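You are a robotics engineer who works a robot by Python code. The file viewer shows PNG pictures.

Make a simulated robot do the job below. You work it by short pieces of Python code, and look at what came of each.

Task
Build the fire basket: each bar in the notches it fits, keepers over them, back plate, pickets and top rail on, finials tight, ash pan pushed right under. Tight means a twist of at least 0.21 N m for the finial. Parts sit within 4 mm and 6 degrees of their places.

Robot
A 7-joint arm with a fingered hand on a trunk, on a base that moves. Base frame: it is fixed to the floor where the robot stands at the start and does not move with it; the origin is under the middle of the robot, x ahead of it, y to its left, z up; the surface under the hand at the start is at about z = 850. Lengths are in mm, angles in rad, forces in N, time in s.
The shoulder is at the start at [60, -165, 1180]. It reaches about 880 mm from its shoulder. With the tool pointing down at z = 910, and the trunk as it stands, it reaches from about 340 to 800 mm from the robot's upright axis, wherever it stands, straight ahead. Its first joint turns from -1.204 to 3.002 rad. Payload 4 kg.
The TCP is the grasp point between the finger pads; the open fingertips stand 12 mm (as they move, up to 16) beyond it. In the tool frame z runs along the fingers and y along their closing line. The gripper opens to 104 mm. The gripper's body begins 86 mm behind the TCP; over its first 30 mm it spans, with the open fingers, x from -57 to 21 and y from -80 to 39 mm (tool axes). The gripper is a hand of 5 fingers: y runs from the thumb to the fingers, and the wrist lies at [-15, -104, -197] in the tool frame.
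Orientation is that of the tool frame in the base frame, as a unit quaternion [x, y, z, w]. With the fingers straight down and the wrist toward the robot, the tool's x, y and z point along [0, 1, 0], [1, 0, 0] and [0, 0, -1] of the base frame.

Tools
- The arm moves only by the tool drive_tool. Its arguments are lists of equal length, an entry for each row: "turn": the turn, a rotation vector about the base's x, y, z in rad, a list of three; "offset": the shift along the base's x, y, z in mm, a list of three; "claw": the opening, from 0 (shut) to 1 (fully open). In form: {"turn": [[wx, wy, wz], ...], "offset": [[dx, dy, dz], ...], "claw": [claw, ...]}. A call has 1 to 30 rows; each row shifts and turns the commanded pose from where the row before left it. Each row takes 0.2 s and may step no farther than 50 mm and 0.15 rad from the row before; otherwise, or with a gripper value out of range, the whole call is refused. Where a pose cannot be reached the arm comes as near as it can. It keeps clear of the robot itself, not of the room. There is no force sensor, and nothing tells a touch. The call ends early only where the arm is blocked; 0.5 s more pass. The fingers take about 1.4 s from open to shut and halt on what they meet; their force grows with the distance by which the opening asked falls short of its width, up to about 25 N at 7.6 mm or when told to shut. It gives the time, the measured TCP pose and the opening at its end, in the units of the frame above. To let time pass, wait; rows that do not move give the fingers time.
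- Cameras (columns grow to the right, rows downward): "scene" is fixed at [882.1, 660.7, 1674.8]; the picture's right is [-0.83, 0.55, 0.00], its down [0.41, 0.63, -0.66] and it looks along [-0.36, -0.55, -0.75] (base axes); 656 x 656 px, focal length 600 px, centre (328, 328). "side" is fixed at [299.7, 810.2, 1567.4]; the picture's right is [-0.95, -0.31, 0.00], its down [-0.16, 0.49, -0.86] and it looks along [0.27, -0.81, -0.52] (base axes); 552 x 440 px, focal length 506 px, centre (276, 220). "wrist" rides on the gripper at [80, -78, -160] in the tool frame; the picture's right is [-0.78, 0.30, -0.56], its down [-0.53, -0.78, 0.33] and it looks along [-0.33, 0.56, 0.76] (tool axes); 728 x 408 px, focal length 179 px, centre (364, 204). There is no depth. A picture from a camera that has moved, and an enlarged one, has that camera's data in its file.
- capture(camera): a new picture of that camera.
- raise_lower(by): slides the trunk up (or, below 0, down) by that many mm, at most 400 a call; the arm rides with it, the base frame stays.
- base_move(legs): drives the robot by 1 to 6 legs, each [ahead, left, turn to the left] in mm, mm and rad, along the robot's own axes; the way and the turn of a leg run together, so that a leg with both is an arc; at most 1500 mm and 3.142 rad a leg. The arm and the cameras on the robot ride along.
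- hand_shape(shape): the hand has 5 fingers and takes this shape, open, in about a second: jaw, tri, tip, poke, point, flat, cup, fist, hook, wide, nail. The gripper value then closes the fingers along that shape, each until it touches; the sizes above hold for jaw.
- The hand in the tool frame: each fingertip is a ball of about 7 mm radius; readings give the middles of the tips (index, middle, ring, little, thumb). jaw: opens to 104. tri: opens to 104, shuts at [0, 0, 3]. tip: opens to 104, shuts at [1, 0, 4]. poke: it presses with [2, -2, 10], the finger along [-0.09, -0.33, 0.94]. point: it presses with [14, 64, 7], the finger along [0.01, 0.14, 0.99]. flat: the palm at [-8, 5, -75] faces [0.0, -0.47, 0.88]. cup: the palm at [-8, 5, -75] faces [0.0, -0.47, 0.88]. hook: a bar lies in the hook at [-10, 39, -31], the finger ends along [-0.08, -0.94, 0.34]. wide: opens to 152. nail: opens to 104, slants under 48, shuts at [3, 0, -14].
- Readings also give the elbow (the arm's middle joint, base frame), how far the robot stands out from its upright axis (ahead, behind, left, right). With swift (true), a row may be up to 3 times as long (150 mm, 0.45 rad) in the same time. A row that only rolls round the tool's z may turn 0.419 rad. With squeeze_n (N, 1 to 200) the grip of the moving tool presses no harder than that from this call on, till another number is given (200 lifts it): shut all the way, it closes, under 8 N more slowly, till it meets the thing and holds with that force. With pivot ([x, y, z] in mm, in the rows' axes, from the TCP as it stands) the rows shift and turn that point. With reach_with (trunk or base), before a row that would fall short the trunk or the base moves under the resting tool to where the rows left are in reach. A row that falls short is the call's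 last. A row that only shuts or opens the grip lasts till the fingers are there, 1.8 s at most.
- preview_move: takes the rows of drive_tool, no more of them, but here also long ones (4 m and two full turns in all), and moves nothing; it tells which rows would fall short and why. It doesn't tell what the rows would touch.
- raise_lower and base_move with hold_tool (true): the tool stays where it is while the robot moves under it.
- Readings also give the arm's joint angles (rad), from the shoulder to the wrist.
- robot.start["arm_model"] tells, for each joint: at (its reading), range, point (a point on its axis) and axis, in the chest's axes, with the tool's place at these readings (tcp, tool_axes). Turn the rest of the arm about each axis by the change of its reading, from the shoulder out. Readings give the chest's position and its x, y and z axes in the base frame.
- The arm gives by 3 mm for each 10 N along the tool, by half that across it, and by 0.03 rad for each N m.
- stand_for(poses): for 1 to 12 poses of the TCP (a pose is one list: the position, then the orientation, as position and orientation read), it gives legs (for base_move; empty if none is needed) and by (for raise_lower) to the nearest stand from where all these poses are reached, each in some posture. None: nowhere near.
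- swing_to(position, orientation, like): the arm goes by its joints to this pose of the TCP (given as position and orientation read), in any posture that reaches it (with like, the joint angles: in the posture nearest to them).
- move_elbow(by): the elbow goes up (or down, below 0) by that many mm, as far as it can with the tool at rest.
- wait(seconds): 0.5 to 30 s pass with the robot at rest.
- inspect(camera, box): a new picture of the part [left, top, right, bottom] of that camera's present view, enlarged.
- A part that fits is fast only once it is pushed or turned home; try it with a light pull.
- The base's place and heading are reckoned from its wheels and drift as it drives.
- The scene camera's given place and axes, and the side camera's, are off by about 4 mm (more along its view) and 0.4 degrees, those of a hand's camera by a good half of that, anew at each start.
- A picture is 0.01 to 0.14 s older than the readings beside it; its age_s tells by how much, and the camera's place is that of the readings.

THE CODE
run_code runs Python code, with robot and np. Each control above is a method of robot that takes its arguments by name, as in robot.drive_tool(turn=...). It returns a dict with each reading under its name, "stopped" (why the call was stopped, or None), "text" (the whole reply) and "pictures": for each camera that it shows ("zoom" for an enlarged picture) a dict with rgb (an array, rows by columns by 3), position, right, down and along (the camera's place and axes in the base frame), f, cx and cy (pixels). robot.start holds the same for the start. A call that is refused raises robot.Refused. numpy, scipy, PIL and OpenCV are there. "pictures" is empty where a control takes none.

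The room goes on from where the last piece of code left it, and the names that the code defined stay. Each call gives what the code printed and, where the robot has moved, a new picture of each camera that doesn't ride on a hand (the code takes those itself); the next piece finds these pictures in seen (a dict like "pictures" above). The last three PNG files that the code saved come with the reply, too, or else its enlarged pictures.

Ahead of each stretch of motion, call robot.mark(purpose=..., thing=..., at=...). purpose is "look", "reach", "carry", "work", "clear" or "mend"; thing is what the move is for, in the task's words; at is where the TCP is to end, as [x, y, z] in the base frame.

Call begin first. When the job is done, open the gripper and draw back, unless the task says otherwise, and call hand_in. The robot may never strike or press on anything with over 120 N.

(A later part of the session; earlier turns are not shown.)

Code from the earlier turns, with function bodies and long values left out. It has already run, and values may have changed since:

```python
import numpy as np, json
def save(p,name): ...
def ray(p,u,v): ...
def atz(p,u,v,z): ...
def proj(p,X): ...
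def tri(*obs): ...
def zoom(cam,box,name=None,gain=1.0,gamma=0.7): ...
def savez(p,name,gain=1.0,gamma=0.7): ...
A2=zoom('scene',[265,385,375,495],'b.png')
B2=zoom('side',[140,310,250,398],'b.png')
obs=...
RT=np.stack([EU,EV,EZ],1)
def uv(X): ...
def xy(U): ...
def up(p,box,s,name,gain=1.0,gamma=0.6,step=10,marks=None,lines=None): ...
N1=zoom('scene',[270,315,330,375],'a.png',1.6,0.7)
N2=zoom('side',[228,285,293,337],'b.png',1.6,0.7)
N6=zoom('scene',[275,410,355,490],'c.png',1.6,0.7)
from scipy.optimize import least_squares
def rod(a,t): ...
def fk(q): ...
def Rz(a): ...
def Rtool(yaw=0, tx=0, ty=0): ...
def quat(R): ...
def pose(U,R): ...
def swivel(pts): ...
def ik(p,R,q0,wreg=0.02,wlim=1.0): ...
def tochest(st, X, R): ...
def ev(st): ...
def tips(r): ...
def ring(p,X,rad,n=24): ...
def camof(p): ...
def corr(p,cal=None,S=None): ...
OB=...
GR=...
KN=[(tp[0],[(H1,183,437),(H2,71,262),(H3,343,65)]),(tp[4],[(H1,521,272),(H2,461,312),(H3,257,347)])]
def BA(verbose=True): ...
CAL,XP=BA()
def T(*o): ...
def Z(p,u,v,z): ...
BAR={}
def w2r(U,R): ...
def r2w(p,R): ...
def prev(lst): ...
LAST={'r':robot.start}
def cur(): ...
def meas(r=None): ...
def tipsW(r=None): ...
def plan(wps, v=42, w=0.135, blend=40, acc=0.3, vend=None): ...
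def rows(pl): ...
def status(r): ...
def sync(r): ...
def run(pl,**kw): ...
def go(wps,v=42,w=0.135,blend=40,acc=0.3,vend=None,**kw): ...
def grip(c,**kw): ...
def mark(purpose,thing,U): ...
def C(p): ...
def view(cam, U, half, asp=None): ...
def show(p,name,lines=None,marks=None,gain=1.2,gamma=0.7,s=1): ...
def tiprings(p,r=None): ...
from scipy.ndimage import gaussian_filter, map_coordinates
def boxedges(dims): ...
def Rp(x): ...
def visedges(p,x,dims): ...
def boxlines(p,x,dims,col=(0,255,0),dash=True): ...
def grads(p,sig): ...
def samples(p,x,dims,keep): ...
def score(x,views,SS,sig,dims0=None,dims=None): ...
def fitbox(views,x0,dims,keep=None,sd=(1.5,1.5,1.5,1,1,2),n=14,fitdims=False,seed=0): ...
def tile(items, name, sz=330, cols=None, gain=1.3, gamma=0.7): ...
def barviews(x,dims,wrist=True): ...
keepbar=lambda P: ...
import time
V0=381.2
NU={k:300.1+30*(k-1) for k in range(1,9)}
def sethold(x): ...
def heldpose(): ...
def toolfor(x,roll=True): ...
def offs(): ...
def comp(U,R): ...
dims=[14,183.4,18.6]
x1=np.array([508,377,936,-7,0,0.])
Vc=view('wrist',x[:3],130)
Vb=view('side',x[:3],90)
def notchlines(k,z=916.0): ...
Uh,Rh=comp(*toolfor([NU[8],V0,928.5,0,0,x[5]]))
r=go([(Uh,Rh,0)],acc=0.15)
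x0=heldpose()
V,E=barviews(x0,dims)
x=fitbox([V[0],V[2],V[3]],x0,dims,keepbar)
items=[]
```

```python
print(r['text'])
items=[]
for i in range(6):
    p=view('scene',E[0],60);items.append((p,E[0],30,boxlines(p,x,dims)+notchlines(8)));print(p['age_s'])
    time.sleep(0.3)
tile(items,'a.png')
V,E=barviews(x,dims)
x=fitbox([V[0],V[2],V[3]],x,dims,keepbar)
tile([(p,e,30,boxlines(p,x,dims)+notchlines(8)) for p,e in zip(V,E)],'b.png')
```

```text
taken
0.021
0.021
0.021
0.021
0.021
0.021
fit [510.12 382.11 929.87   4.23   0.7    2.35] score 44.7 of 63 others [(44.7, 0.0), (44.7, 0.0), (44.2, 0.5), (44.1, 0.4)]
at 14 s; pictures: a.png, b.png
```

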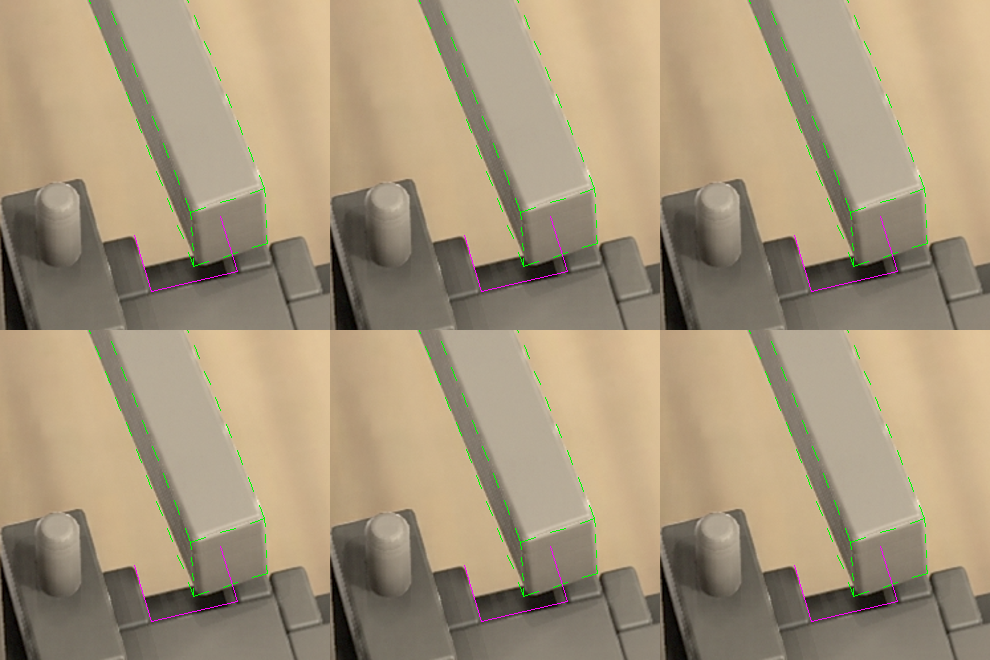

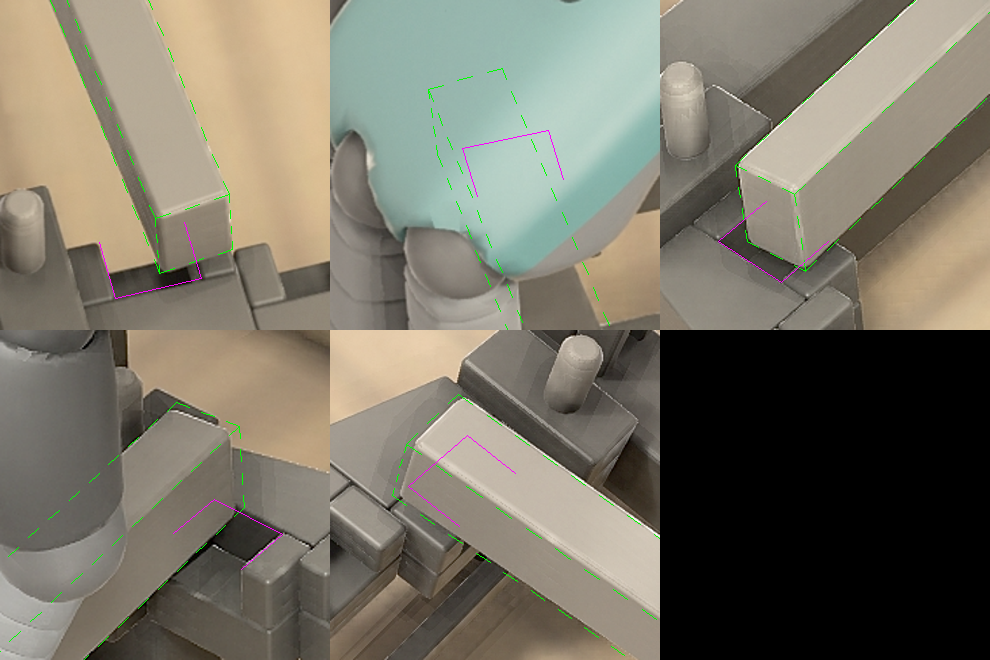

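```python
x=fitbox([V[0],V[2],V[3]],x+[0,1,0,1,0,0],dims,keepbar,sd=(2,2,2,1.5,1.5,2),n=24)
items=[(p,e,30,boxlines(p,x,dims)+notchlines(8)) for p,e in zip(V,E)]
tile([items[0],items[2],items[3]],'a.png')
items=[]
for i in range(2):
    r=robot.wait(seconds=0.5);LAST['r']=r;status(r);print(r['fingertips'])
    V,E=barviews(x,dims,False)
    x=fitbox([V[0],V[2],V[3]],x,dims,keepbar,sd=(2,2,2,2.5,1.5,2),n=24)
    items+=[(V[j],E[j],30,boxlines(V[j],x,dims)+notchlines(8)) for j in(0,2,3)]
tile(items,'b.png')
```

```text
fit [510.15 382.13 929.84   4.25   0.72   2.43] score 44.6 of 63 others [(44.6, 0.1), (44.5, 0.1), (44.3, 1.2), (44.3, 1.2), (44.3, 1.2), (44.1, 0.5), (43.8, 1.1), (43.8, 1.2)]
t 14.6 meas [510.32 384.42 938.1 ] meas-cmd [-0.56 -0.38  1.75] rot(mrad) [ 3. -2. -3.] gap 6.6 q [ 1.48 -0.03 -1.6   1.3   0.83 -1.34  1.59] stopped: None
[[6.6, 12.1, 4.2], [-9.7, 11.1, 4.3], [-27.4, 8.9, -0.1], [-43.5, 6.5, -11.7], [0.3, -11.2, 2.8]]
fit [510.15 382.19 929.82   4.11   0.56   2.47] score 44.7 of 63 others [(44.7, 0.0), (44.7, 0.0), (44.7, 0.0), (44.7, 0.1), (44.4, 0.4), (44.4, 1.3), (44.4, 0.4), (43.8, 0.9)]
t 15.1 meas [510.32 384.42 938.1 ] meas-cmd [-0.56 -0.38  1.75] rot(mrad) [ 3. -2. -3.] gap 6.6 q [ 1.48 -0.03 -1.6   1.3   0.83 -1.34  1.59] stopped: None
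[[6.6, 12.1, 4.2], [-9.7, 11.1, 4.3], [-27.4, 8.9, -0.1], [-43.5, 6.5, -11.7], [0.3, -11.2, 2.8]]
fit [510.15 382.18 929.8    4.18   0.59   2.41] score 44.6 of 63 others [(44.6, 0.0), (44.6, 0.0), (44.6, 0.0), (44.4, 1.2), (44.4, 1.3), (44.3, 0.5), (44.2, 0.4), (43.8, 0.8)]
at 15 s; pictures: scene, side, a.png, b.png
```

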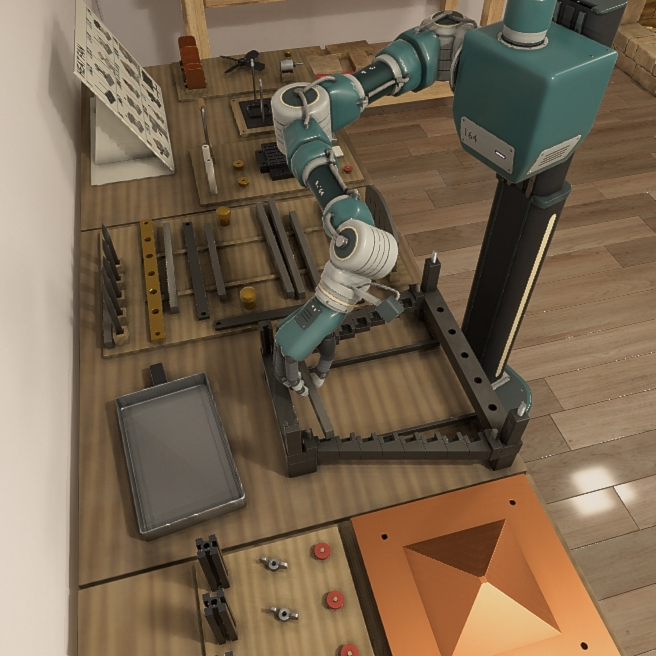

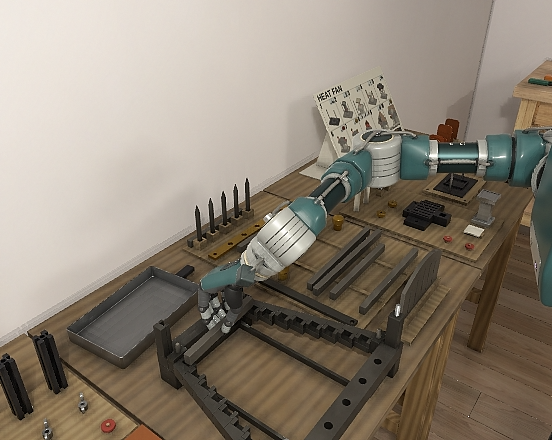

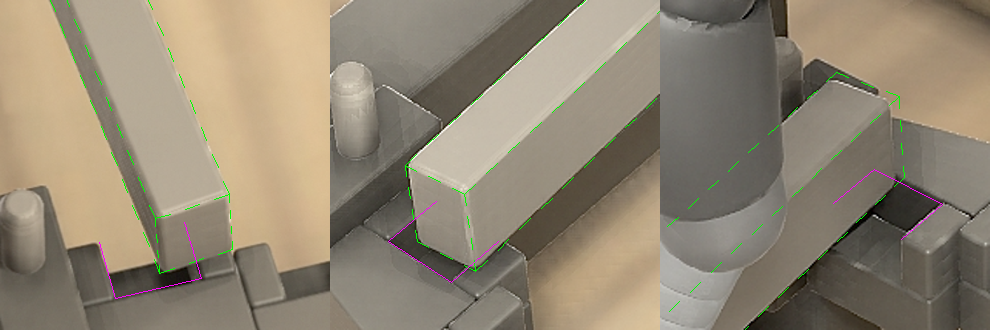

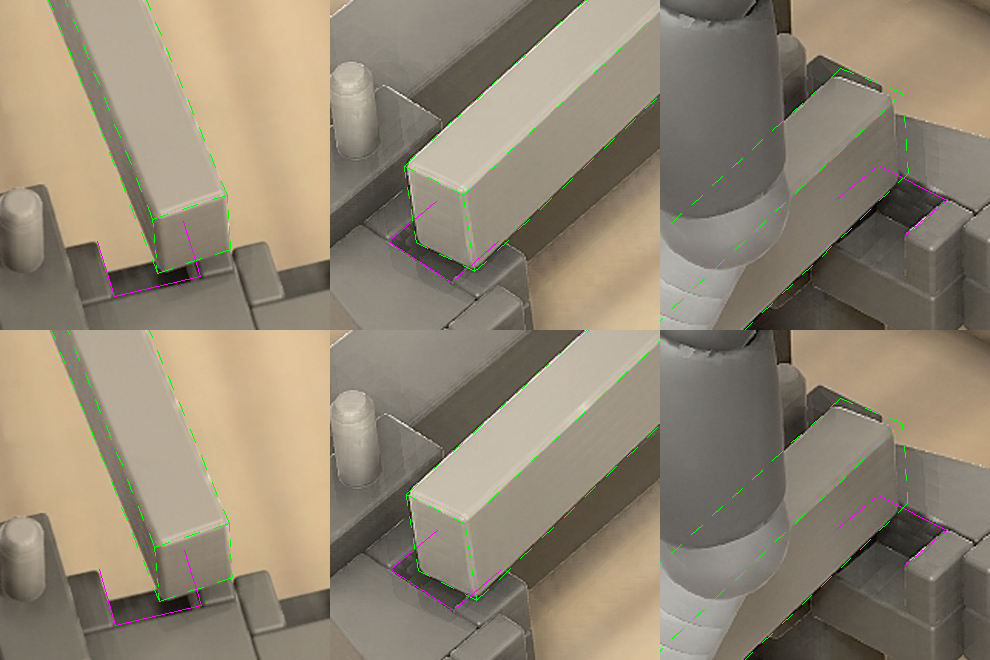

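```python
Wa=view('wrist',[510,470,920],55);Wb=view('wrist',[510,295,920],45);Sb=view('side',[510,295,925],45)
for p,n in [(Wa,'a.png'),(Wb,'b.png'),(Sb,'c.png')]: show(p,n,boxlines(p,x,dims)+notchlines(8)+notchlines(7),[XP['BL'],XP['BR']],gain=1.3)
```

```text
at 15 s; pictures: a.png, b.png, c.png
```

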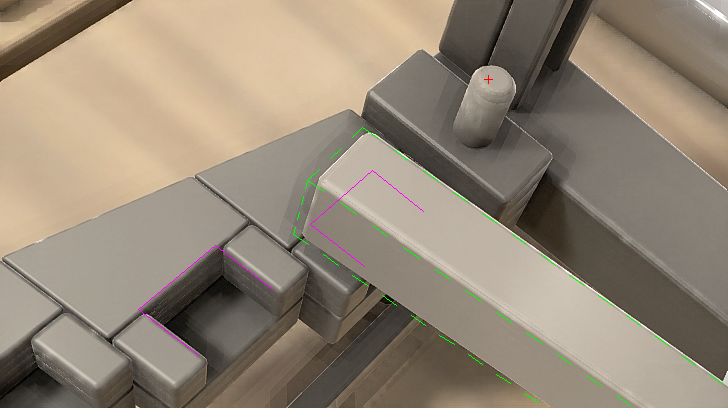

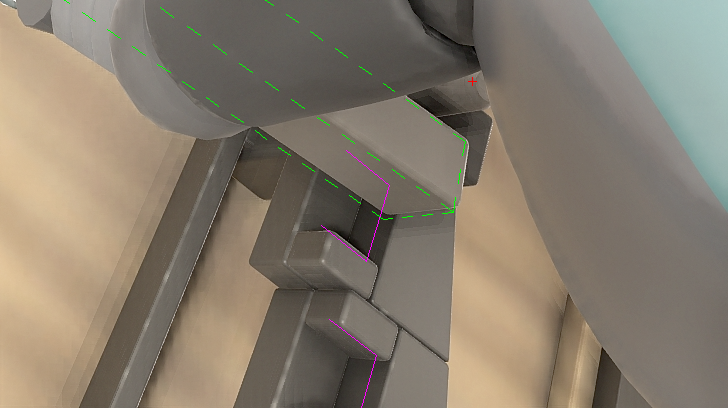

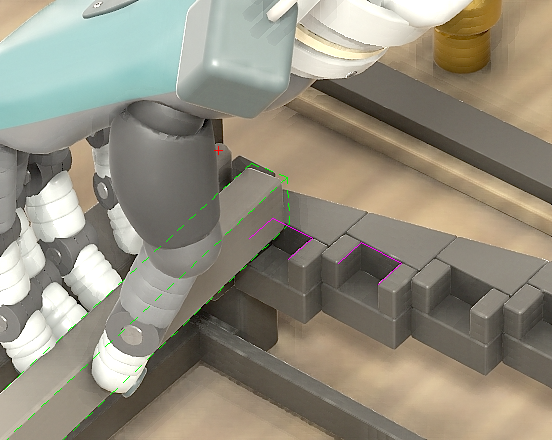

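```python
wa,wb=Wa['raw'],Wb['raw']
OB['BL'].append((wa,494,83))
OB['l7r']=[(wa,222,250),(N6,543,267)];OB['l7f']=[(wa,146,313),(N6,622,250)]
OB['l87']=[(wa,195,177),(N6,526,337),(B2,213,331)];OB['l76']=[(wa,3,260),(A2,572,394),(B2,261,388)]
OB['lb1']=[(wa,421,50),(N6,257,318)];OB['lb2']=[(wa,367,91),(N6,342,303)];OB['lb3']=[(wa,552,156),(N6,215,168)]
OB['r87']=[(wb,449,362),(N1,355,215),(N2,333,155)];OB['r8f']=[(wb,376,263),(N1,343,324),(N2,257,190)];OB['rb2']=[(wb,492,114),(N1,173,270),(N2,204,98)]
GR+=[['l7r','l7f','l87','l76','r87','r8f'],['lb1','lb2','lb3','rb2']]
oldXP=XP;CAL,XP=BA();print(CAL)
for n in ['BR','BL','FR','FL','SR','SL','h1','h3','h5','l7r','l7f','l87','r87','r8f','lb1','rb2','k2f','k1f','p0','p4','b5_0','b5_2']: print(n,uv(XP[n]),uv(XP[n]-oldXP[n]) if n in oldXP else '')
```

```text
l7f 2 [ 0.81 -2.54]
l7f 0 [ 7.23 -0.91]
r87 2 [-2.32 -0.44]
r8f 2 [1.19 2.84]
rb2 2 [-16.19  68.19]
kn 0 [-0.07  0.3 ]
kn 1 [0.47 1.1 ]
kn 2 [-0.62  0.15]
kn 0 [ 0.   -0.35]
kn 1 [0.66 0.49]
kn 2 [ 1.94 -0.88]
[[ 1.27 -1.21  1.85 -3.38  4.47  2.32]
 [-0.62  2.37  4.4  -1.06 -0.03 -1.43]
 [-3.68  1.08  1.95 -2.71  1.03  4.86]]
BR [532.32 295.67 943.17] [-0.83 -0.85  1.05]
BL [532.58 464.3  942.91] [-0.57 -1.46  0.97]
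FR [277.34 228.07 943.01] [-0.1   0.04  1.  ]
FL [277.85 532.79 943.16] [ 0.52 -1.03  1.07]
SR [ 253.41  222.64 1007.42] [-0.13  0.3   0.89]
SL [ 254.17  539.24 1007.58] [ 0.64 -0.96  0.96]
h1 [253.39 277.28 921.74] [0.07 0.06 1.15]
h3 [253.5  380.96 921.77] [ 0.31 -0.3   1.19]
h5 [253.85 484.57 921.83] [ 0.57 -0.74  1.23]
l7r [488.2  480.51 916.89] 
l7f [472.65 480.89 916.68] 
l87 [495.18 493.04 916.98] 
r87 [494.47 267.   917.13] 
r8f [501.24 287.67 917.09] 
lb1 [540.1  482.4  925.58] 
rb2 [524.78 277.58 925.68] 
k2f [361.68 163.6  867.97] [-0.5   0.03  1.21]
k1f [ 648.48 -128.03  874.26] [-2.    0.19  1.25]
p0 [795.3  147.37 977.51] [-1.95 -1.14  0.96]
p4 [794.96 -35.52 977.54] [-2.33 -0.5   0.98]
b5_0 [472.04 138.89 885.17] [-0.9  -0.21  1.17]
b5_2 [ 471.   -154.75  885.18] [-1.5   0.74  1.16]
at 15 s; pictures: none, as the robot has not moved
```

```python
OB['rb2']=OB['rb2'][1:];del OB['l7f'];GR[-2].remove('l7f')
DIST=[('h1','h5',208),('SR','SL',318),('rn','rf',318),('r0','r4',208)]
def BA(verbose=True):
    names=list(OB);X0=np.array([tri(*[(corr(o[0]),o[1],o[2]) for o in OB[n]])[0] for n in names])
    def f(x,det=False):
        cal=x[:18].reshape(3,6);X=dict(zip(names,x[18:].reshape(-1,3)));r=[];cache={}
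        def C(p):
            if id(p) not in cache: cache[id(p)]=corr(p,cal)
            return cache[id(p)]
        for n in names:
            for p,u,v in OB[n]:
                e=(proj(C(p),X[n])-[u,v])/(3 if camof(p)==2 else 1.5); r+=list(e)
                if det and np.abs(e).max()>1.5: print(n,camof(p),e)
        for g in GR:
            z=np.array([X[n][2] for n in g]);r+=list((z-z.mean())/0.3)
        for a,b,d in DIST: r.append((np.linalg.norm(X[a]-X[b])-d)/0.3)
        r.append((np.linalg.norm(X['FR']+X['FL']-X['BR']-X['BL'])/2-256)/0.3)
        for P,os_ in KN:
            for p,u,v in os_:
                c=C(p);dd=np.linalg.norm(P-c['position']);e=(proj(c,P)-[u,v])*dd/p['f'];r+=list(e/1.2)
                if det: print('kn',camof(p),e)
        r+=list((cal/np.array([[3,3,5,5,5,5],[3,3,5,5,5,5],[1.7,1.7,2.5,3,3,3]])).ravel())
        return np.array(r)
    s=least_squares(f,np.r_[CAL.ravel(),X0.ravel()],loss='soft_l1')
    if verbose:f(s.x,True)
    return s.x[:18].reshape(3,6),dict(zip(names,s.x[18:].reshape(-1,3)))
CAL,XP=BA();print(CAL)
for n in ['BR','BL','FR','FL','SR','SL','h1','h3','h5','l7r','l87','r87','r8f','lb1','rb2','k2f','k1f','p0','p4','b5_0','b5_2']: print(n,uv(XP[n]),uv(XP[n]-oldXP[n]) if n in oldXP else '')
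```

```text
r87 2 [-1.97 -0.39]
kn 0 [0.3  0.24]
kn 1 [0.21 1.  ]
kn 2 [-0.49  0.21]
kn 0 [ 0.18 -0.21]
kn 1 [-0.03  0.43]
kn 2 [ 1.69 -0.58]
[[ 0.57 -0.03 -0.39 -2.87  4.43  1.77]
 [-0.89  2.5   2.17 -1.17 -0.02 -2.13]
 [-3.64  0.81  2.42 -3.64  0.49  2.18]]
BR [533.22 295.24 941.68] [ 0.06 -1.28 -0.44]
BL [533.46 464.55 941.48] [ 0.32 -1.21 -0.46]
FR [277.24 227.13 941.52] [-0.19 -0.9  -0.49]
FL [277.6  532.98 941.57] [ 0.27 -0.84 -0.53]
SR [ 253.38  221.57 1006.11] [-0.16 -0.78 -0.42]
SL [ 253.84  539.51 1006.19] [ 0.31 -0.69 -0.43]
h1 [253.21 276.5  920.13] [-0.11 -0.72 -0.46]
h3 [253.25 380.57 920.12] [ 0.06 -0.69 -0.46]
h5 [253.51 484.53 920.12] [ 0.22 -0.78 -0.48]
l7r [488.93 480.84 915.54] 
l87 [495.71 493.43 915.55] 
r87 [495.21 266.63 915.71] 
r8f [501.94 287.03 915.63] 
lb1 [541.   482.54 923.94] 
rb2 [525.42 276.85 923.85] 
k2f [361.94 162.4  866.18] [-0.24 -1.18 -0.58]
k1f [ 649.95 -130.24  872.45] [-0.52 -2.02 -0.56]
p0 [797.19 146.66 976.18] [-0.07 -1.84 -0.37]
p4 [796.96 -37.07 976.18] [-0.33 -2.05 -0.37]
b5_0 [472.72 137.73 883.47] [-0.22 -1.37 -0.53]
b5_2 [ 471.8  -157.16  883.48] [-0.7  -1.67 -0.53]
at 15 s; pictures: none, as the robot has not moved
```

```python
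V0=380.15;NU={k:405.3-105+30*(k-1) for k in range(1,9)};FY=-0.08;ZN=915.6
def notchlines(k,z=ZN):
    L=[];hl=93.0+8*(8-k)
    for s in(1,-1):
        a=np.array([[-8.0,s*(hl-12),0],[-8.0,s*hl,0],[8.0,s*hl,0],[8.0,s*(hl-12),0]])@Rz(np.radians(FY)).T+[NU[k],V0,z]
        L+=[(xy(a[i]),xy(a[i+1]),(255,0,255)) for i in range(3)]
    return L
for k in obs:
    X=np.array([uv(XP[k+'_%d'%j]) for j in range(4)]);n=X[:2].mean(0);f_=X[2:].mean(0);d=n-f_
    BAR[k]=dict(c=(n+f_)/2,L=np.linalg.norm(d),yaw=np.degrees(np.arctan2(-d[0],d[1])));print(k,BAR[k])
def barviews(x,dims,wrist=True):
    R=Rp(x);h=dims[1]/2;e=[x[:3]+R@[0,s*(h-15),0] for s in(1,-1)]
    V=[view('scene',e[0],60),view('scene',e[1],60),view('side',e[0],60),view('side',e[1],60)]
    if wrist: V+=[view('wrist',e[0],70),view('wrist',e[1],60)]
    return V,[e[0],e[1],e[0],e[1],e[0],e[1]]
# hand occlusion: spheres in the tool frame
def handballs():
    ft=np.array(LAST['r']['fingertips']);B=[]
    def seg(a,b,ra,rb,n=5):
        for t in np.linspace(0,1,n): B.append((np.array(a)*(1-t)+np.array(b)*t,ra*(1-t)+rb*t))
    for i in range(4):
        kn=np.array([[10,32,-62],[-10,35,-66],[-28,32,-66],[-44,26,-70]][i]);pip=(kn+ft[i])/2+[0,14,-2]
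        seg(ft[i],pip,9,11);seg(pip,kn,11,13)
    seg(ft[4],[0,-40,-45],10,14);seg([0,-40,-45],[0,-42,-80],16,19)
    for xx in (-38,-16,4): seg([xx,22,-78],[xx*0.6-5,-55,-125],20,26,7)
    seg([-15,-60,-135],[-15,-104,-197],40,50)
    U,R=meas();Rt=RT.T@R
    return np.array([U+Rt@b[0] for b in B]),np.array([b[1] for b in B]),U+Rt@[80,-78,-160]
def unocc(p,X):
    Cb,rb,cam=handballs();o=uv(p['position'])
    if np.linalg.norm(o-cam)>40: Cb=np.r_[Cb,[cam]];rb=np.r_[rb,24]
    d=X-o;L=np.linalg.norm(d,axis=1);d=d/L[:,None];t=np.clip((Cb-o)@d.T,0,L[None]) 
    dist=np.linalg.norm((Cb-o)[:,None,:]-t[...,None]*d[None],axis=2)
    return (dist>rb[:,None]).all(0)
def samples(p,x,dims,keep):
    S=[];D=[];G=[];g=0
    for a,b,k in visedges(p,x,dims):
        Ln=np.linalg.norm(b-a);d=(b-a)/Ln;st=0.45 if Ln<40 else 2.0
        t=np.arange(1.5,Ln-1.4,st);P=a+t[:,None]*d
        if keep is not None: P=P[keep(P)]
        if len(P)==0: continue
        X=x[:3]+P@Rp(x).T;q=proj(p,xy(X));h,w_=p['rgb'].shape[:2];P=P[(q[:,0]>8)&(q[:,0]<w_-8)&(q[:,1]>8)&(q[:,1]<h-8)&unocc(p,X)]
        for i in range(0,len(P),8):
            S+=list(P[i:i+8]);D+=[d]*len(P[i:i+8]);G+=[g]*len(P[i:i+8]);g+=1
    return np.array(S),np.array(D),np.array(G)
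def fitbar(V,x0,dims,sd=(2,2,2,3,1.5,2),keep=None):
    x=fitbox(V,x0,dims,keep,sd=sd,n=18);return fitbox(V,x,dims,keep,sd=(1,1,1,.7,.7,2),n=9,seed=1)
dims=[13.8,183.4,18.6]
V,E=barviews(x,dims)
x=fitbar(V,x+[0,-1,0,0,0,0],dims)
tile([(p,e,26,boxlines(p,x,dims)+notchlines(8)) for p,e in zip(V,E)],'a.png')
```

```text
b1 {'c': array([695.35,  -9.12, 883.48]), 'L': np.float64(246.69488291433362), 'yaw': np.float64(-1.6002159384198615)}
b2 {'c': array([609.71,  -1.51, 883.47]), 'L': np.float64(215.600441087714), 'yaw': np.float64(-0.11699959780620173)}
b3 {'c': array([563.65,  -7.64, 883.45]), 'L': np.float64(182.8190380519853), 'yaw': np.float64(-0.2275016416796433)}
b4 {'c': array([490.  ,  -8.69, 883.49]), 'L': np.float64(278.63890245075487), 'yaw': np.float64(1.4824105249743231)}
b5 {'c': array([465.86,  -9.39, 883.48]), 'L': np.float64(295.0583759240888), 'yaw': np.float64(-0.20946879217941078)}
b6 {'c': array([430.23,  12.2 , 883.47]), 'L': np.float64(230.84829449039617), 'yaw': np.float64(-0.21247895157493712)}
b7 {'c': array([358.27,  -1.51, 883.46]), 'L': np.float64(262.47563622168116), 'yaw': np.float64(-0.17570919652123523)}
fit [511.18 381.12 928.89   4.65   0.88   2.06] score 80.5 of 116 others [(80.5, 0.0), (80.5, 0.9), (80.5, 0.9), (80.5, 0.9), (80.4, 0.8), (79.4, 0.7)]
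fit [510.76 381.1  929.     4.29   0.81   2.13] score 79.3 of 112 others [(79.3, 0.0), (79.2, 0.5), (79.2, 0.5)]
at 15 s; pictures: a.png
```

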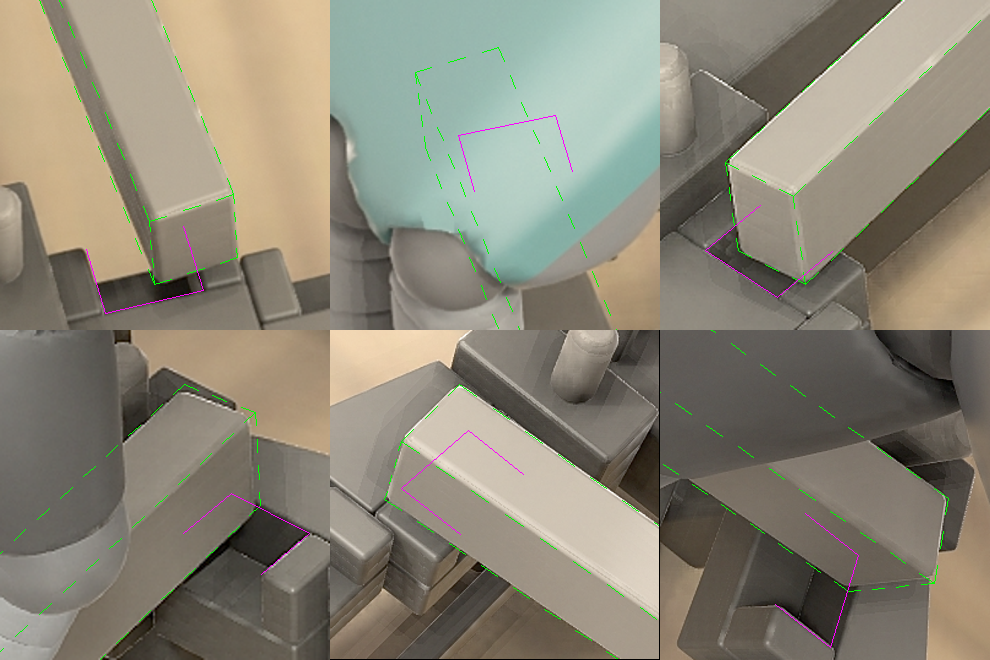

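```python
dims=[14,182.4,18.4]
x=np.array([511.1,381.5,928.9,4.65,0.9,2.0]);sethold(x)
Uh,Rh=comp(*toolfor([NU[8],V0,927.5,FY,0,x[5]]))
r=go([(Uh,Rh,0)],acc=0.08)
print(r['fingertips'])
x0=heldpose();print(x0)
V,E=barviews(x0,dims)
x=fitbar(V,x0,dims)
tile([(p,e,26,boxlines(p,x,dims)+notchlines(8)) for p,e in zip(V,E)],'a.png')
```

```text
in hand [-4.32  0.03  8.67]
t 17.1 meas [509.81 385.62 935.7 ] meas-cmd [-0.51  1.97  0.8 ] rot(mrad) [ 6.  2. -6.] gap 5.3 q [ 1.48 -0.07 -1.6   1.27  0.83 -1.4   1.65] stopped: None
[[6.8, 11.8, 4.4], [-10.3, 9.8, 4.1], [-27.4, 8.9, -0.1], [-43.5, 6.5, -11.7], [0.7, -12.1, 3.1]]
[510.29 382.52 926.54  -0.29   0.14   2.27]
fit [508.53 383.68 926.49   1.45   2.29   3.16] score 67.7 of 116 others [(65.7, 1.1), (65.0, 1.2), (64.3, 1.5), (64.1, 0.9), (63.5, 2.0), (60.0, 1.3)]
fit [508.18 384.48 927.43   1.58   2.41   2.01] score 64.6 of 114 others [(64.6, 0.0), (63.2, 0.3), (63.2, 0.3)]
at 17 s; pictures: scene, side, a.png
```

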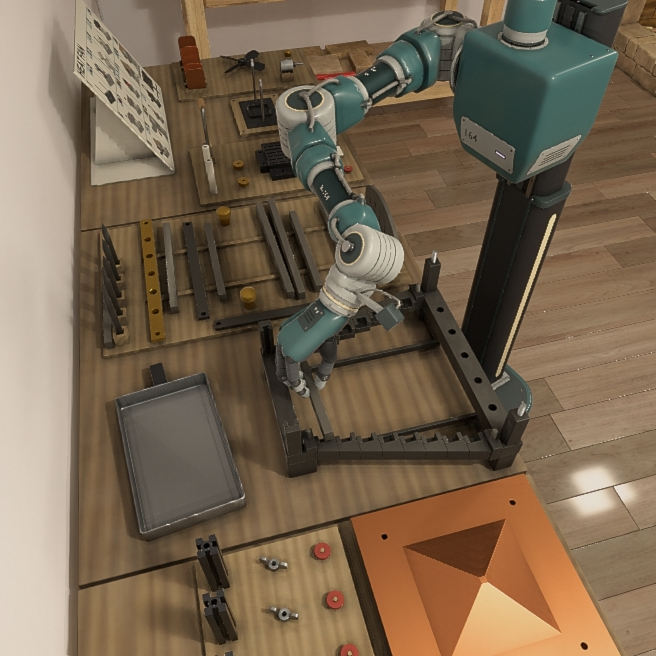

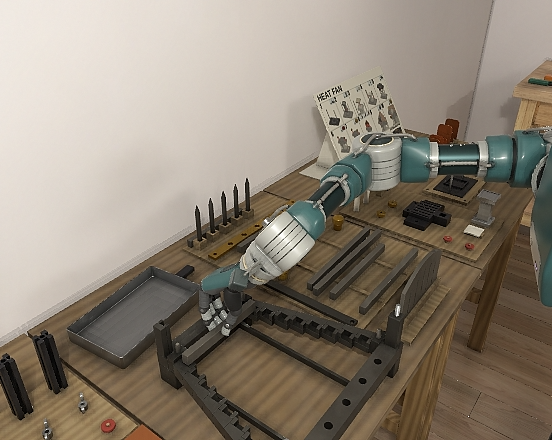

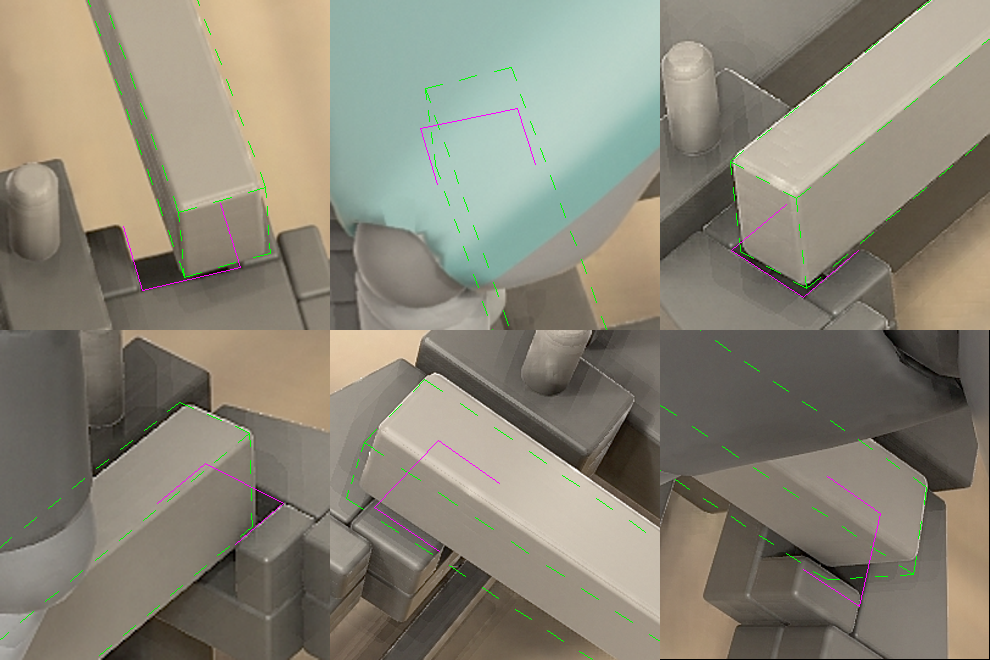

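```python
x=fitbar(V[:4],np.array([509.5,382,926.5,1.5,1.5,2]),dims)
tile([(V[j],E[j],22,boxlines(V[j],x,dims)+notchlines(8)) for j in(0,2,3)],'a.png',sz=400)
```

```text
fit [508.56 383.58 926.59   1.46   2.14   3.16] score 63.7 of 91 others [(61.8, 1.3), (61.6, 0.6), (61.6, 0.6), (61.6, 0.6), (61.6, 0.6), (61.5, 0.6)]
fit [508.19 384.13 927.08   1.59   2.33   2.41] score 60.7 of 91 others [(60.7, 0.0), (60.7, 0.0), (60.7, 0.0)]
at 17 s; pictures: a.png
```

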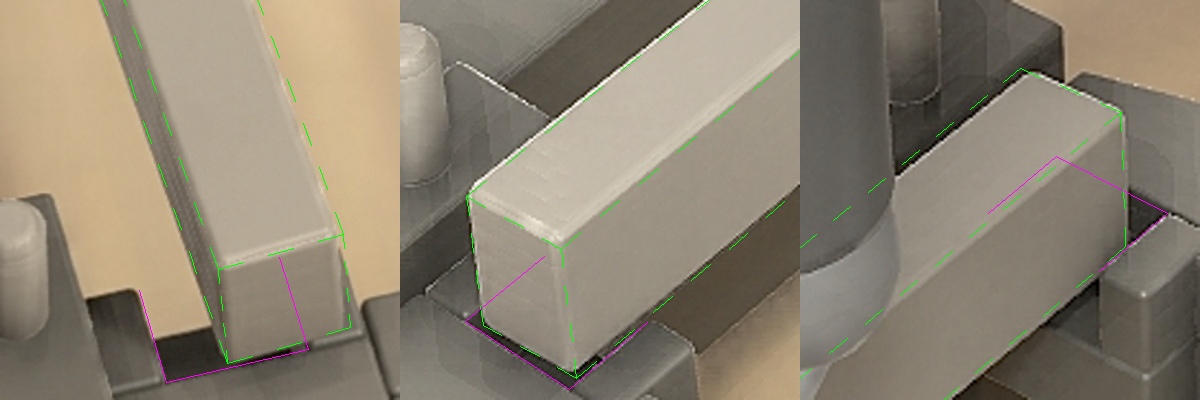

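```python
def redges(p,x,dims,rr=1.2):
    R=Rp(x);o=(uv(p['position'])-x[:3])@R;out=[]
    for a,b,n1,n2 in boxedges(np.array(dims)-2*rr):
        m=(a+b)/2;k=int((o-m)@n1>0)+int((o-m)@n2>0)
        if not k: continue
        if k==2: n=(n1+n2)/np.sqrt(2)
        else:
            n=np.cross(b-a,o-m);n/=np.linalg.norm(n)
            if n@(n1+n2)<0:n=-n
        out.append((a+rr*n,b+rr*n,k))
    return out
RR={'r':1.2}
visedges=lambda p,x,dims: redges(p,x,dims,RR['r'])
def icp(V,x,dims,keep=None,fitdims=False,rng_mm=(1.6,1.0,0.7),verbose=True,sd=(3,3,3,3,3,3)):
    x=np.array(x,float);dims=np.array(dims,float);x00=x.copy()
    for rm in rng_mm:
        M=[]
        for vi,p in enumerate(V):
            gs=grads(p,1.0);h,w_=p['rgb'].shape[:2]
            for a,b,k in visedges(p,x,dims):
                Ln=np.linalg.norm(b-a);d=(b-a)/Ln;seg=max(1,int(round(Ln/(6 if Ln<40 else 12))))
                for j in range(seg):
                    t=(j+np.linspace(0.1,0.9,12))/seg*(Ln-2)+1;P=a+t[:,None]*d;X=x[:3]+P@Rp(x).T;q=proj(p,xy(X))
                    if keep is not None and not keep(P).all(): continue
                    if not((q>10).all() and (q[:,0]<w_-10).all() and (q[:,1]<h-10).all() and unocc(p,X[[0,5,-1]]).all()): continue
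                    tt=q[-1]-q[0];
                    if np.linalg.norm(tt)<4: continue
                    tt/=np.linalg.norm(tt);n=np.array([-tt[1],tt[0]]);s=p['f']/((xy(X[5])-p['position'])@p['along'])
                    o=np.arange(-rm*s-0.5,rm*s+0.51,0.25);Q=q[None]+o[:,None,None]*n;e=0
                    for gx,gy in gs: e=e+(map_coordinates(gx,[Q[...,1]-.5,Q[...,0]-.5],order=1)*n[0]+map_coordinates(gy,[Q[...,1]-.5,Q[...,0]-.5],order=1)*n[1]).mean(1)**2
                    e=np.sqrt(e);i=e.argmax()
                    if i in(0,len(e)-1) or e[i]<0.02: continue
                    M.append((vi,P.mean(0)/dims,q.mean(0)+o[i]*n,n,s,min(1,e[i]/0.08)*(1 if k==1 else 0.4)*(1 if Ln>40 else 1.5)))
        def f(y):
            dd=dims+(y[6:] if fitdims else 0);R=Rp(y)
            r=[(proj(V[vi],xy(y[:3]+R@(P*dd)))-q)@n/s*w/0.25 for vi,P,q,n,s,w in M]
            return np.r_[r,(y[:6]-x00)/sd]
        s=least_squares(f,np.r_[x,np.zeros(3 if fitdims else 0)],loss='cauchy');x=s.x[:6]
        if fitdims: dims=dims+s.x[6:]
    if verbose:
        r=f(np.r_[x,np.zeros(3 if fitdims else 0)])[:len(M)];print('icp',x,dims if fitdims else '','n',len(M),'med',np.median(np.abs(r)).round(2),'out',(np.abs(r)>2).sum())
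    return x
for x1 in ([508.56,383.58,926.59,1.46,2.14,3.16],[508.19,384.13,927.08,1.59,2.33,2.41],[509,383,926,1.2,1.8,3]):
    x=icp(V[:4],x1,[14,183,19],fitdims=True)
dims=[14,183,19];x=icp(V[:4],x,dims)
tile([(V[j],E[j],22,boxlines(V[j],x,dims)+notchlines(8)) for j in(0,2,3)],'a.png',sz=400)
```

```text
icp [508.79 382.99 926.13   1.81   3.31   1.25] [ 13.82 185.64  19.9 ] n 68 med 0.39 out 1
icp [508.77 383.03 926.16   1.79   3.27   1.33] [ 13.81 185.52  19.93] n 68 med 0.37 out 1
icp [508.77 383.03 926.16   1.8    3.3    1.27] [ 13.82 185.61  19.9 ] n 68 med 0.41 out 1
icp [508.58 384.34 926.14   1.71   3.17   1.62]  n 64 med 0.45 out 3
at 17 s; pictures: a.png
```

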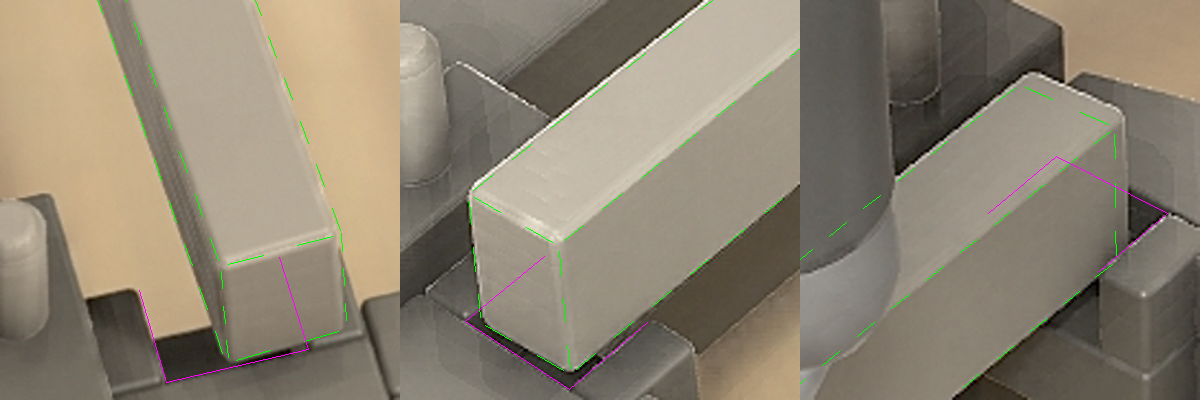

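```python
LEN={'b3':184,'b0':200,'b2':216,'b6':232,'b1':248,'b7':264,'b4':280,'b5':296}
items=[]
for k in ['b2','b6','b1','b7','b4','b5']:
    b=BAR[k];x1=np.r_[b['c'][:2],873.8,b['yaw'],0,0];d1=[14,LEN[k],20]
    V1,E1_=barviews(x1,d1,False)
    print(k,end=' ');icp(V1,x1,d1,fitdims=True)
    b['x']=icp(V1,x1,d1)
    if k in('b2','b4'): items+=[(V1[j],E1_[j],24,boxlines(V1[j],b['x'],d1)) for j in range(4)]
tile(items,'a.png',cols=4,sz=280)
```

```text
b2 icp [609.98  -1.72 874.04  -0.12  -0.17   1.33] [ 14.71 216.08  19.09] n 99 med 0.15 out 1
icp [610.45  23.73 896.9   -0.12   1.76   0.52]  n 98 med 0.23 out 1
b6 icp [429.91  12.57 874.09  -0.09  -0.01  -0.77] [ 13.96 232.21  19.37] n 183 med 0.18 out 3
icp [429.88  12.92 874.04  -0.07  -0.1   -0.53]  n 185 med 0.38 out 4
b1 icp [695.47  -6.34 875.4   -1.84  -1.25  -0.56] [ 13.99 241.55  21.56] n 102 med 0.15 out 0
icp [695.61  -9.53 873.45  -1.69  -0.13   0.16]  n 101 med 0.12 out 5
b7 icp [357.71   0.35 874.59  -0.03   0.08  -0.85] [ 14.17 266.47  19.25] n 125 med 0.15 out 2
icp [358.01  -0.38 873.9   -0.22  -0.3   -1.53]  n 128 med 0.22 out 9
b4 icp [489.82  -8.29 873.77   1.53  -0.11  -0.43] [ 13.83 279.88  20.86] n 183 med 0.31 out 8
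icp [489.88  -8.27 874.09   1.53  -0.13  -0.6 ]  n 186 med 0.31 out 10
b5 icp [465.91  -9.56 874.14  -0.11  -0.04  -0.78] [ 13.94 295.47  19.63] n 198 med 0.18 out 1
icp [465.91  -9.04 874.09  -0.11  -0.08  -0.77]  n 200 med 0.36 out 11
at 17 s; pictures: a.png
```

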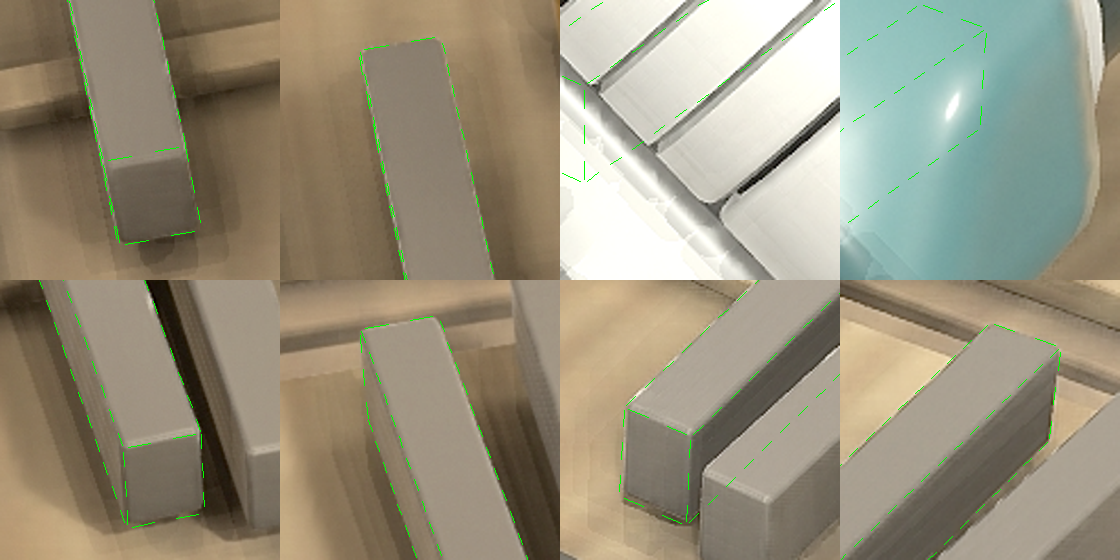

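```python
BAR['b2']['x']=np.array([609.9,-1.6,874,-0.12,0,0]);BAR['b7']['x']=np.array([358.1,-1.5,874,-0.15,0,0]);BAR['b1']['x']=np.array([695.5,-9.3,874,-1.65,0,0])
dims=[14,184,20]
for x1 in ([508.77,383.03,926.16,1.8,3.3,1.27],[508.6,383.5,926.5,1.5,2.2,2]):
    x=icp(V[:4],x1,dims)
    R=Rp(x);print(x[:3]+R@[0,92,-10],x[:3]+R@[0,-92,-10])
tile([(V[j],E[j],22,boxlines(V[j],x,dims)+notchlines(8)) for j in(0,2,3)],'a.png',sz=400)
```

```text
icp [508.36 383.63 926.78   1.49   2.81   1.09]  n 67 med 0.33 out 2
[505.76 475.97 921.3 ] [510.55 292.25 912.29]
icp [508.37 383.59 926.75   1.5    2.84   1.14]  n 67 med 0.46 out 2
[505.75 475.93 921.32] [510.57 292.22 912.2 ]
at 17 s; pictures: a.png
```

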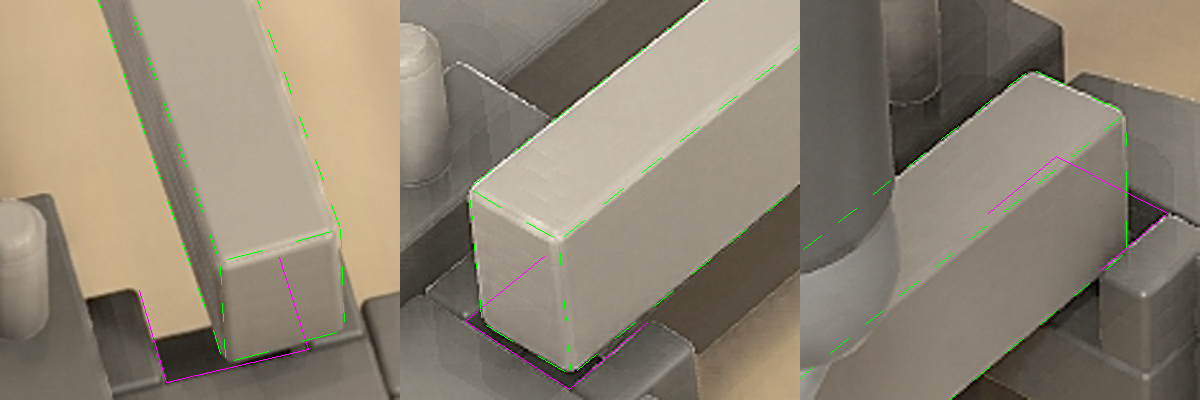

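```python
def delta(x,xt):
    # commanded pose that moves the held part from x to xt
    U,R=cur();dR=Rp(xt)@Rp(x).T
    return np.array(xt[:3])+dR@(U-x[:3]),RT@dR@RT.T@R
def ends(x,dims):
    R=Rp(x);a=x[:3]+R@[0,dims[1]/2,-dims[2]/2];b=x[:3]+R@[0,-dims[1]/2,-dims[2]/2];print('left end',a,'right end',b);return a,b
def measbar(x0,dims,k,wide=True,name='a.png',sd=(2,2,2,2.5,1.5,2)):
    V,E=barviews(x0,dims,False)
    x=fitbox(V,x0,dims,None,sd=sd,n=15) if wide else x0
    x=icp(V,x,dims);ends(x,dims)
    tile([(V[j],E[j],24,boxlines(V[j],x,dims)+(notchlines(k) if k else [])) for j in range(4)],name,sz=300,cols=4)
    return x
sethold(x)
xt=np.array([NU[8],V0,924.6,FY,1.8,x[5]])
r=go([(*delta(x,xt),0)],acc=0.08)
print(r['fingertips'],heldpose())
x=measbar(xt,dims,8)
```

```text
in hand [-3.   -1.74  8.62]
t 18.2 meas [510.67 381.48 934.2 ] meas-cmd [-1.58  1.18  1.45] rot(mrad) [2. 3. 0.] gap 5.3 q [ 1.48 -0.07 -1.6   1.26  0.83 -1.43  1.66] stopped: None
[[6.4, 11.9, 3.8], [-10.7, 10.9, 3.1], [-27.4, 8.9, -0.1], [-43.5, 6.5, -11.7], [0.7, -12.1, 3.1]] [509.18 379.28 925.29   0.29   1.6    1.2 ]
fit [510.   378.83 924.5   -0.19   1.25   0.8 ] score 66.2 of 92 others [(66.2, 0.0), (66.2, 0.0), (66.2, 0.0), (66.2, 0.0), (66.2, 0.0)]
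icp [510.11 378.57 924.52  -0.12   1.37   1.41]  n 71 med 0.48 out 0
left end [510.05 470.78 916.73] right end [509.68 286.83 912.32]
at 18 s; pictures: scene, side, a.png
```

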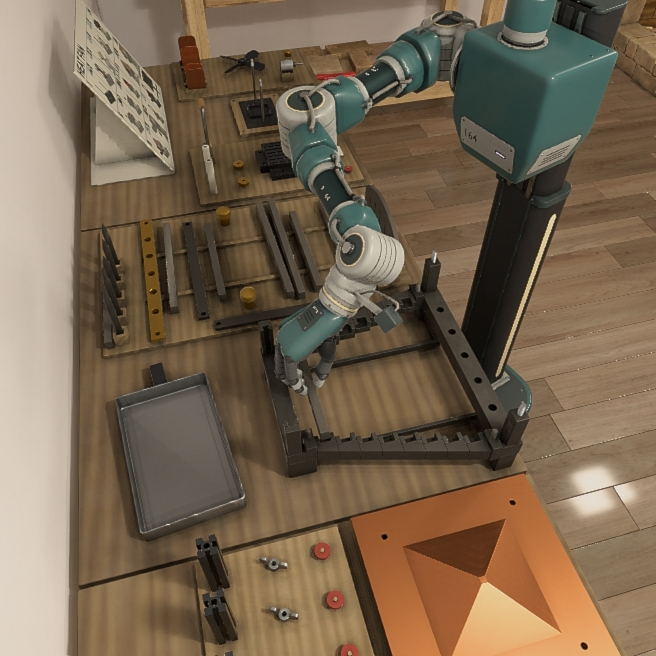

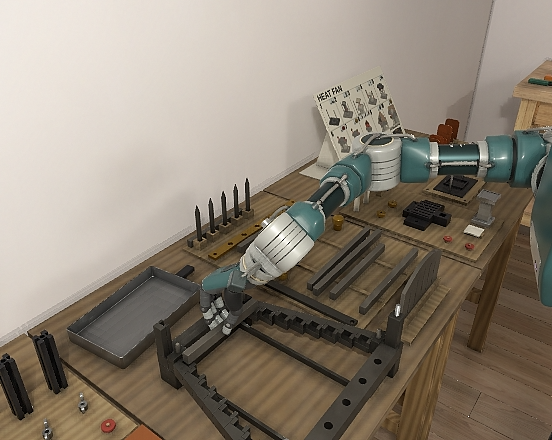

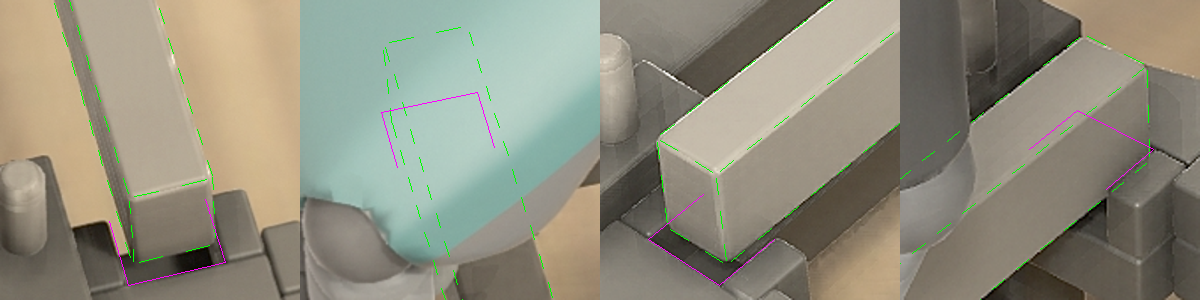

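```python
xt=np.array([NU[8],V0-0.3,914.2,FY,0,x[5]])
U,R=delta(x,xt)
r=go([(U,R,0)],acc=0.08)
x=measbar(xt,dims,8,wide=False)
if abs(x[2]-914)<2 and abs(x[4])<1.2:
    mark('clear','bar',U+[0,0,90])
    r=grip(0.25)
    r=go([(U+[0,0,50],R,0.25,25),([560,250,1040],Rtool(0,0,12),0.25)])
    x=measbar(np.array([NU[8],V0,913.7,FY,0,0]),dims,8,wide=False,name='b.png')
```

```text
t 19.4 meas [510.35 383.38 929.4 ] meas-cmd [-2.09  1.59  7.01] rot(mrad) [14. -1. -6.] gap 5.9 q [ 1.47 -0.09 -1.61  1.22  0.83 -1.43  1.64] stopped: None
icp [511.13 378.95 912.54   1.29   0.25  -3.45]  n 24 med 0.7 out 3
left end [509.65 470.98 902.96] right end [513.8  287.03 902.15]
t 20.8 meas [510.42 381.29 924.6 ] meas-cmd [-2.02 -0.5   2.21] rot(mrad) [ 3.  4. -3.] gap 27.1 q [ 1.47 -0.09 -1.61  1.22  0.83 -1.43  1.64] stopped: None
t 23.3 meas [ 558.5   249.01 1044.  ] meas-cmd [-1.5  -0.99  4.  ] rot(mrad) [ 3. -3.  1.] gap 27.3 q [ 1.62  0.35 -1.46  1.65  0.96 -1.53  1.67] stopped: None
icp [510.36 378.71 912.52   0.03   0.38   0.93]  n 52 med 0.46 out 4
left end [510.14 470.78 903.13] right end [510.25 286.78 901.91]
at 23 s; pictures: scene, side, a.png, b.png
```

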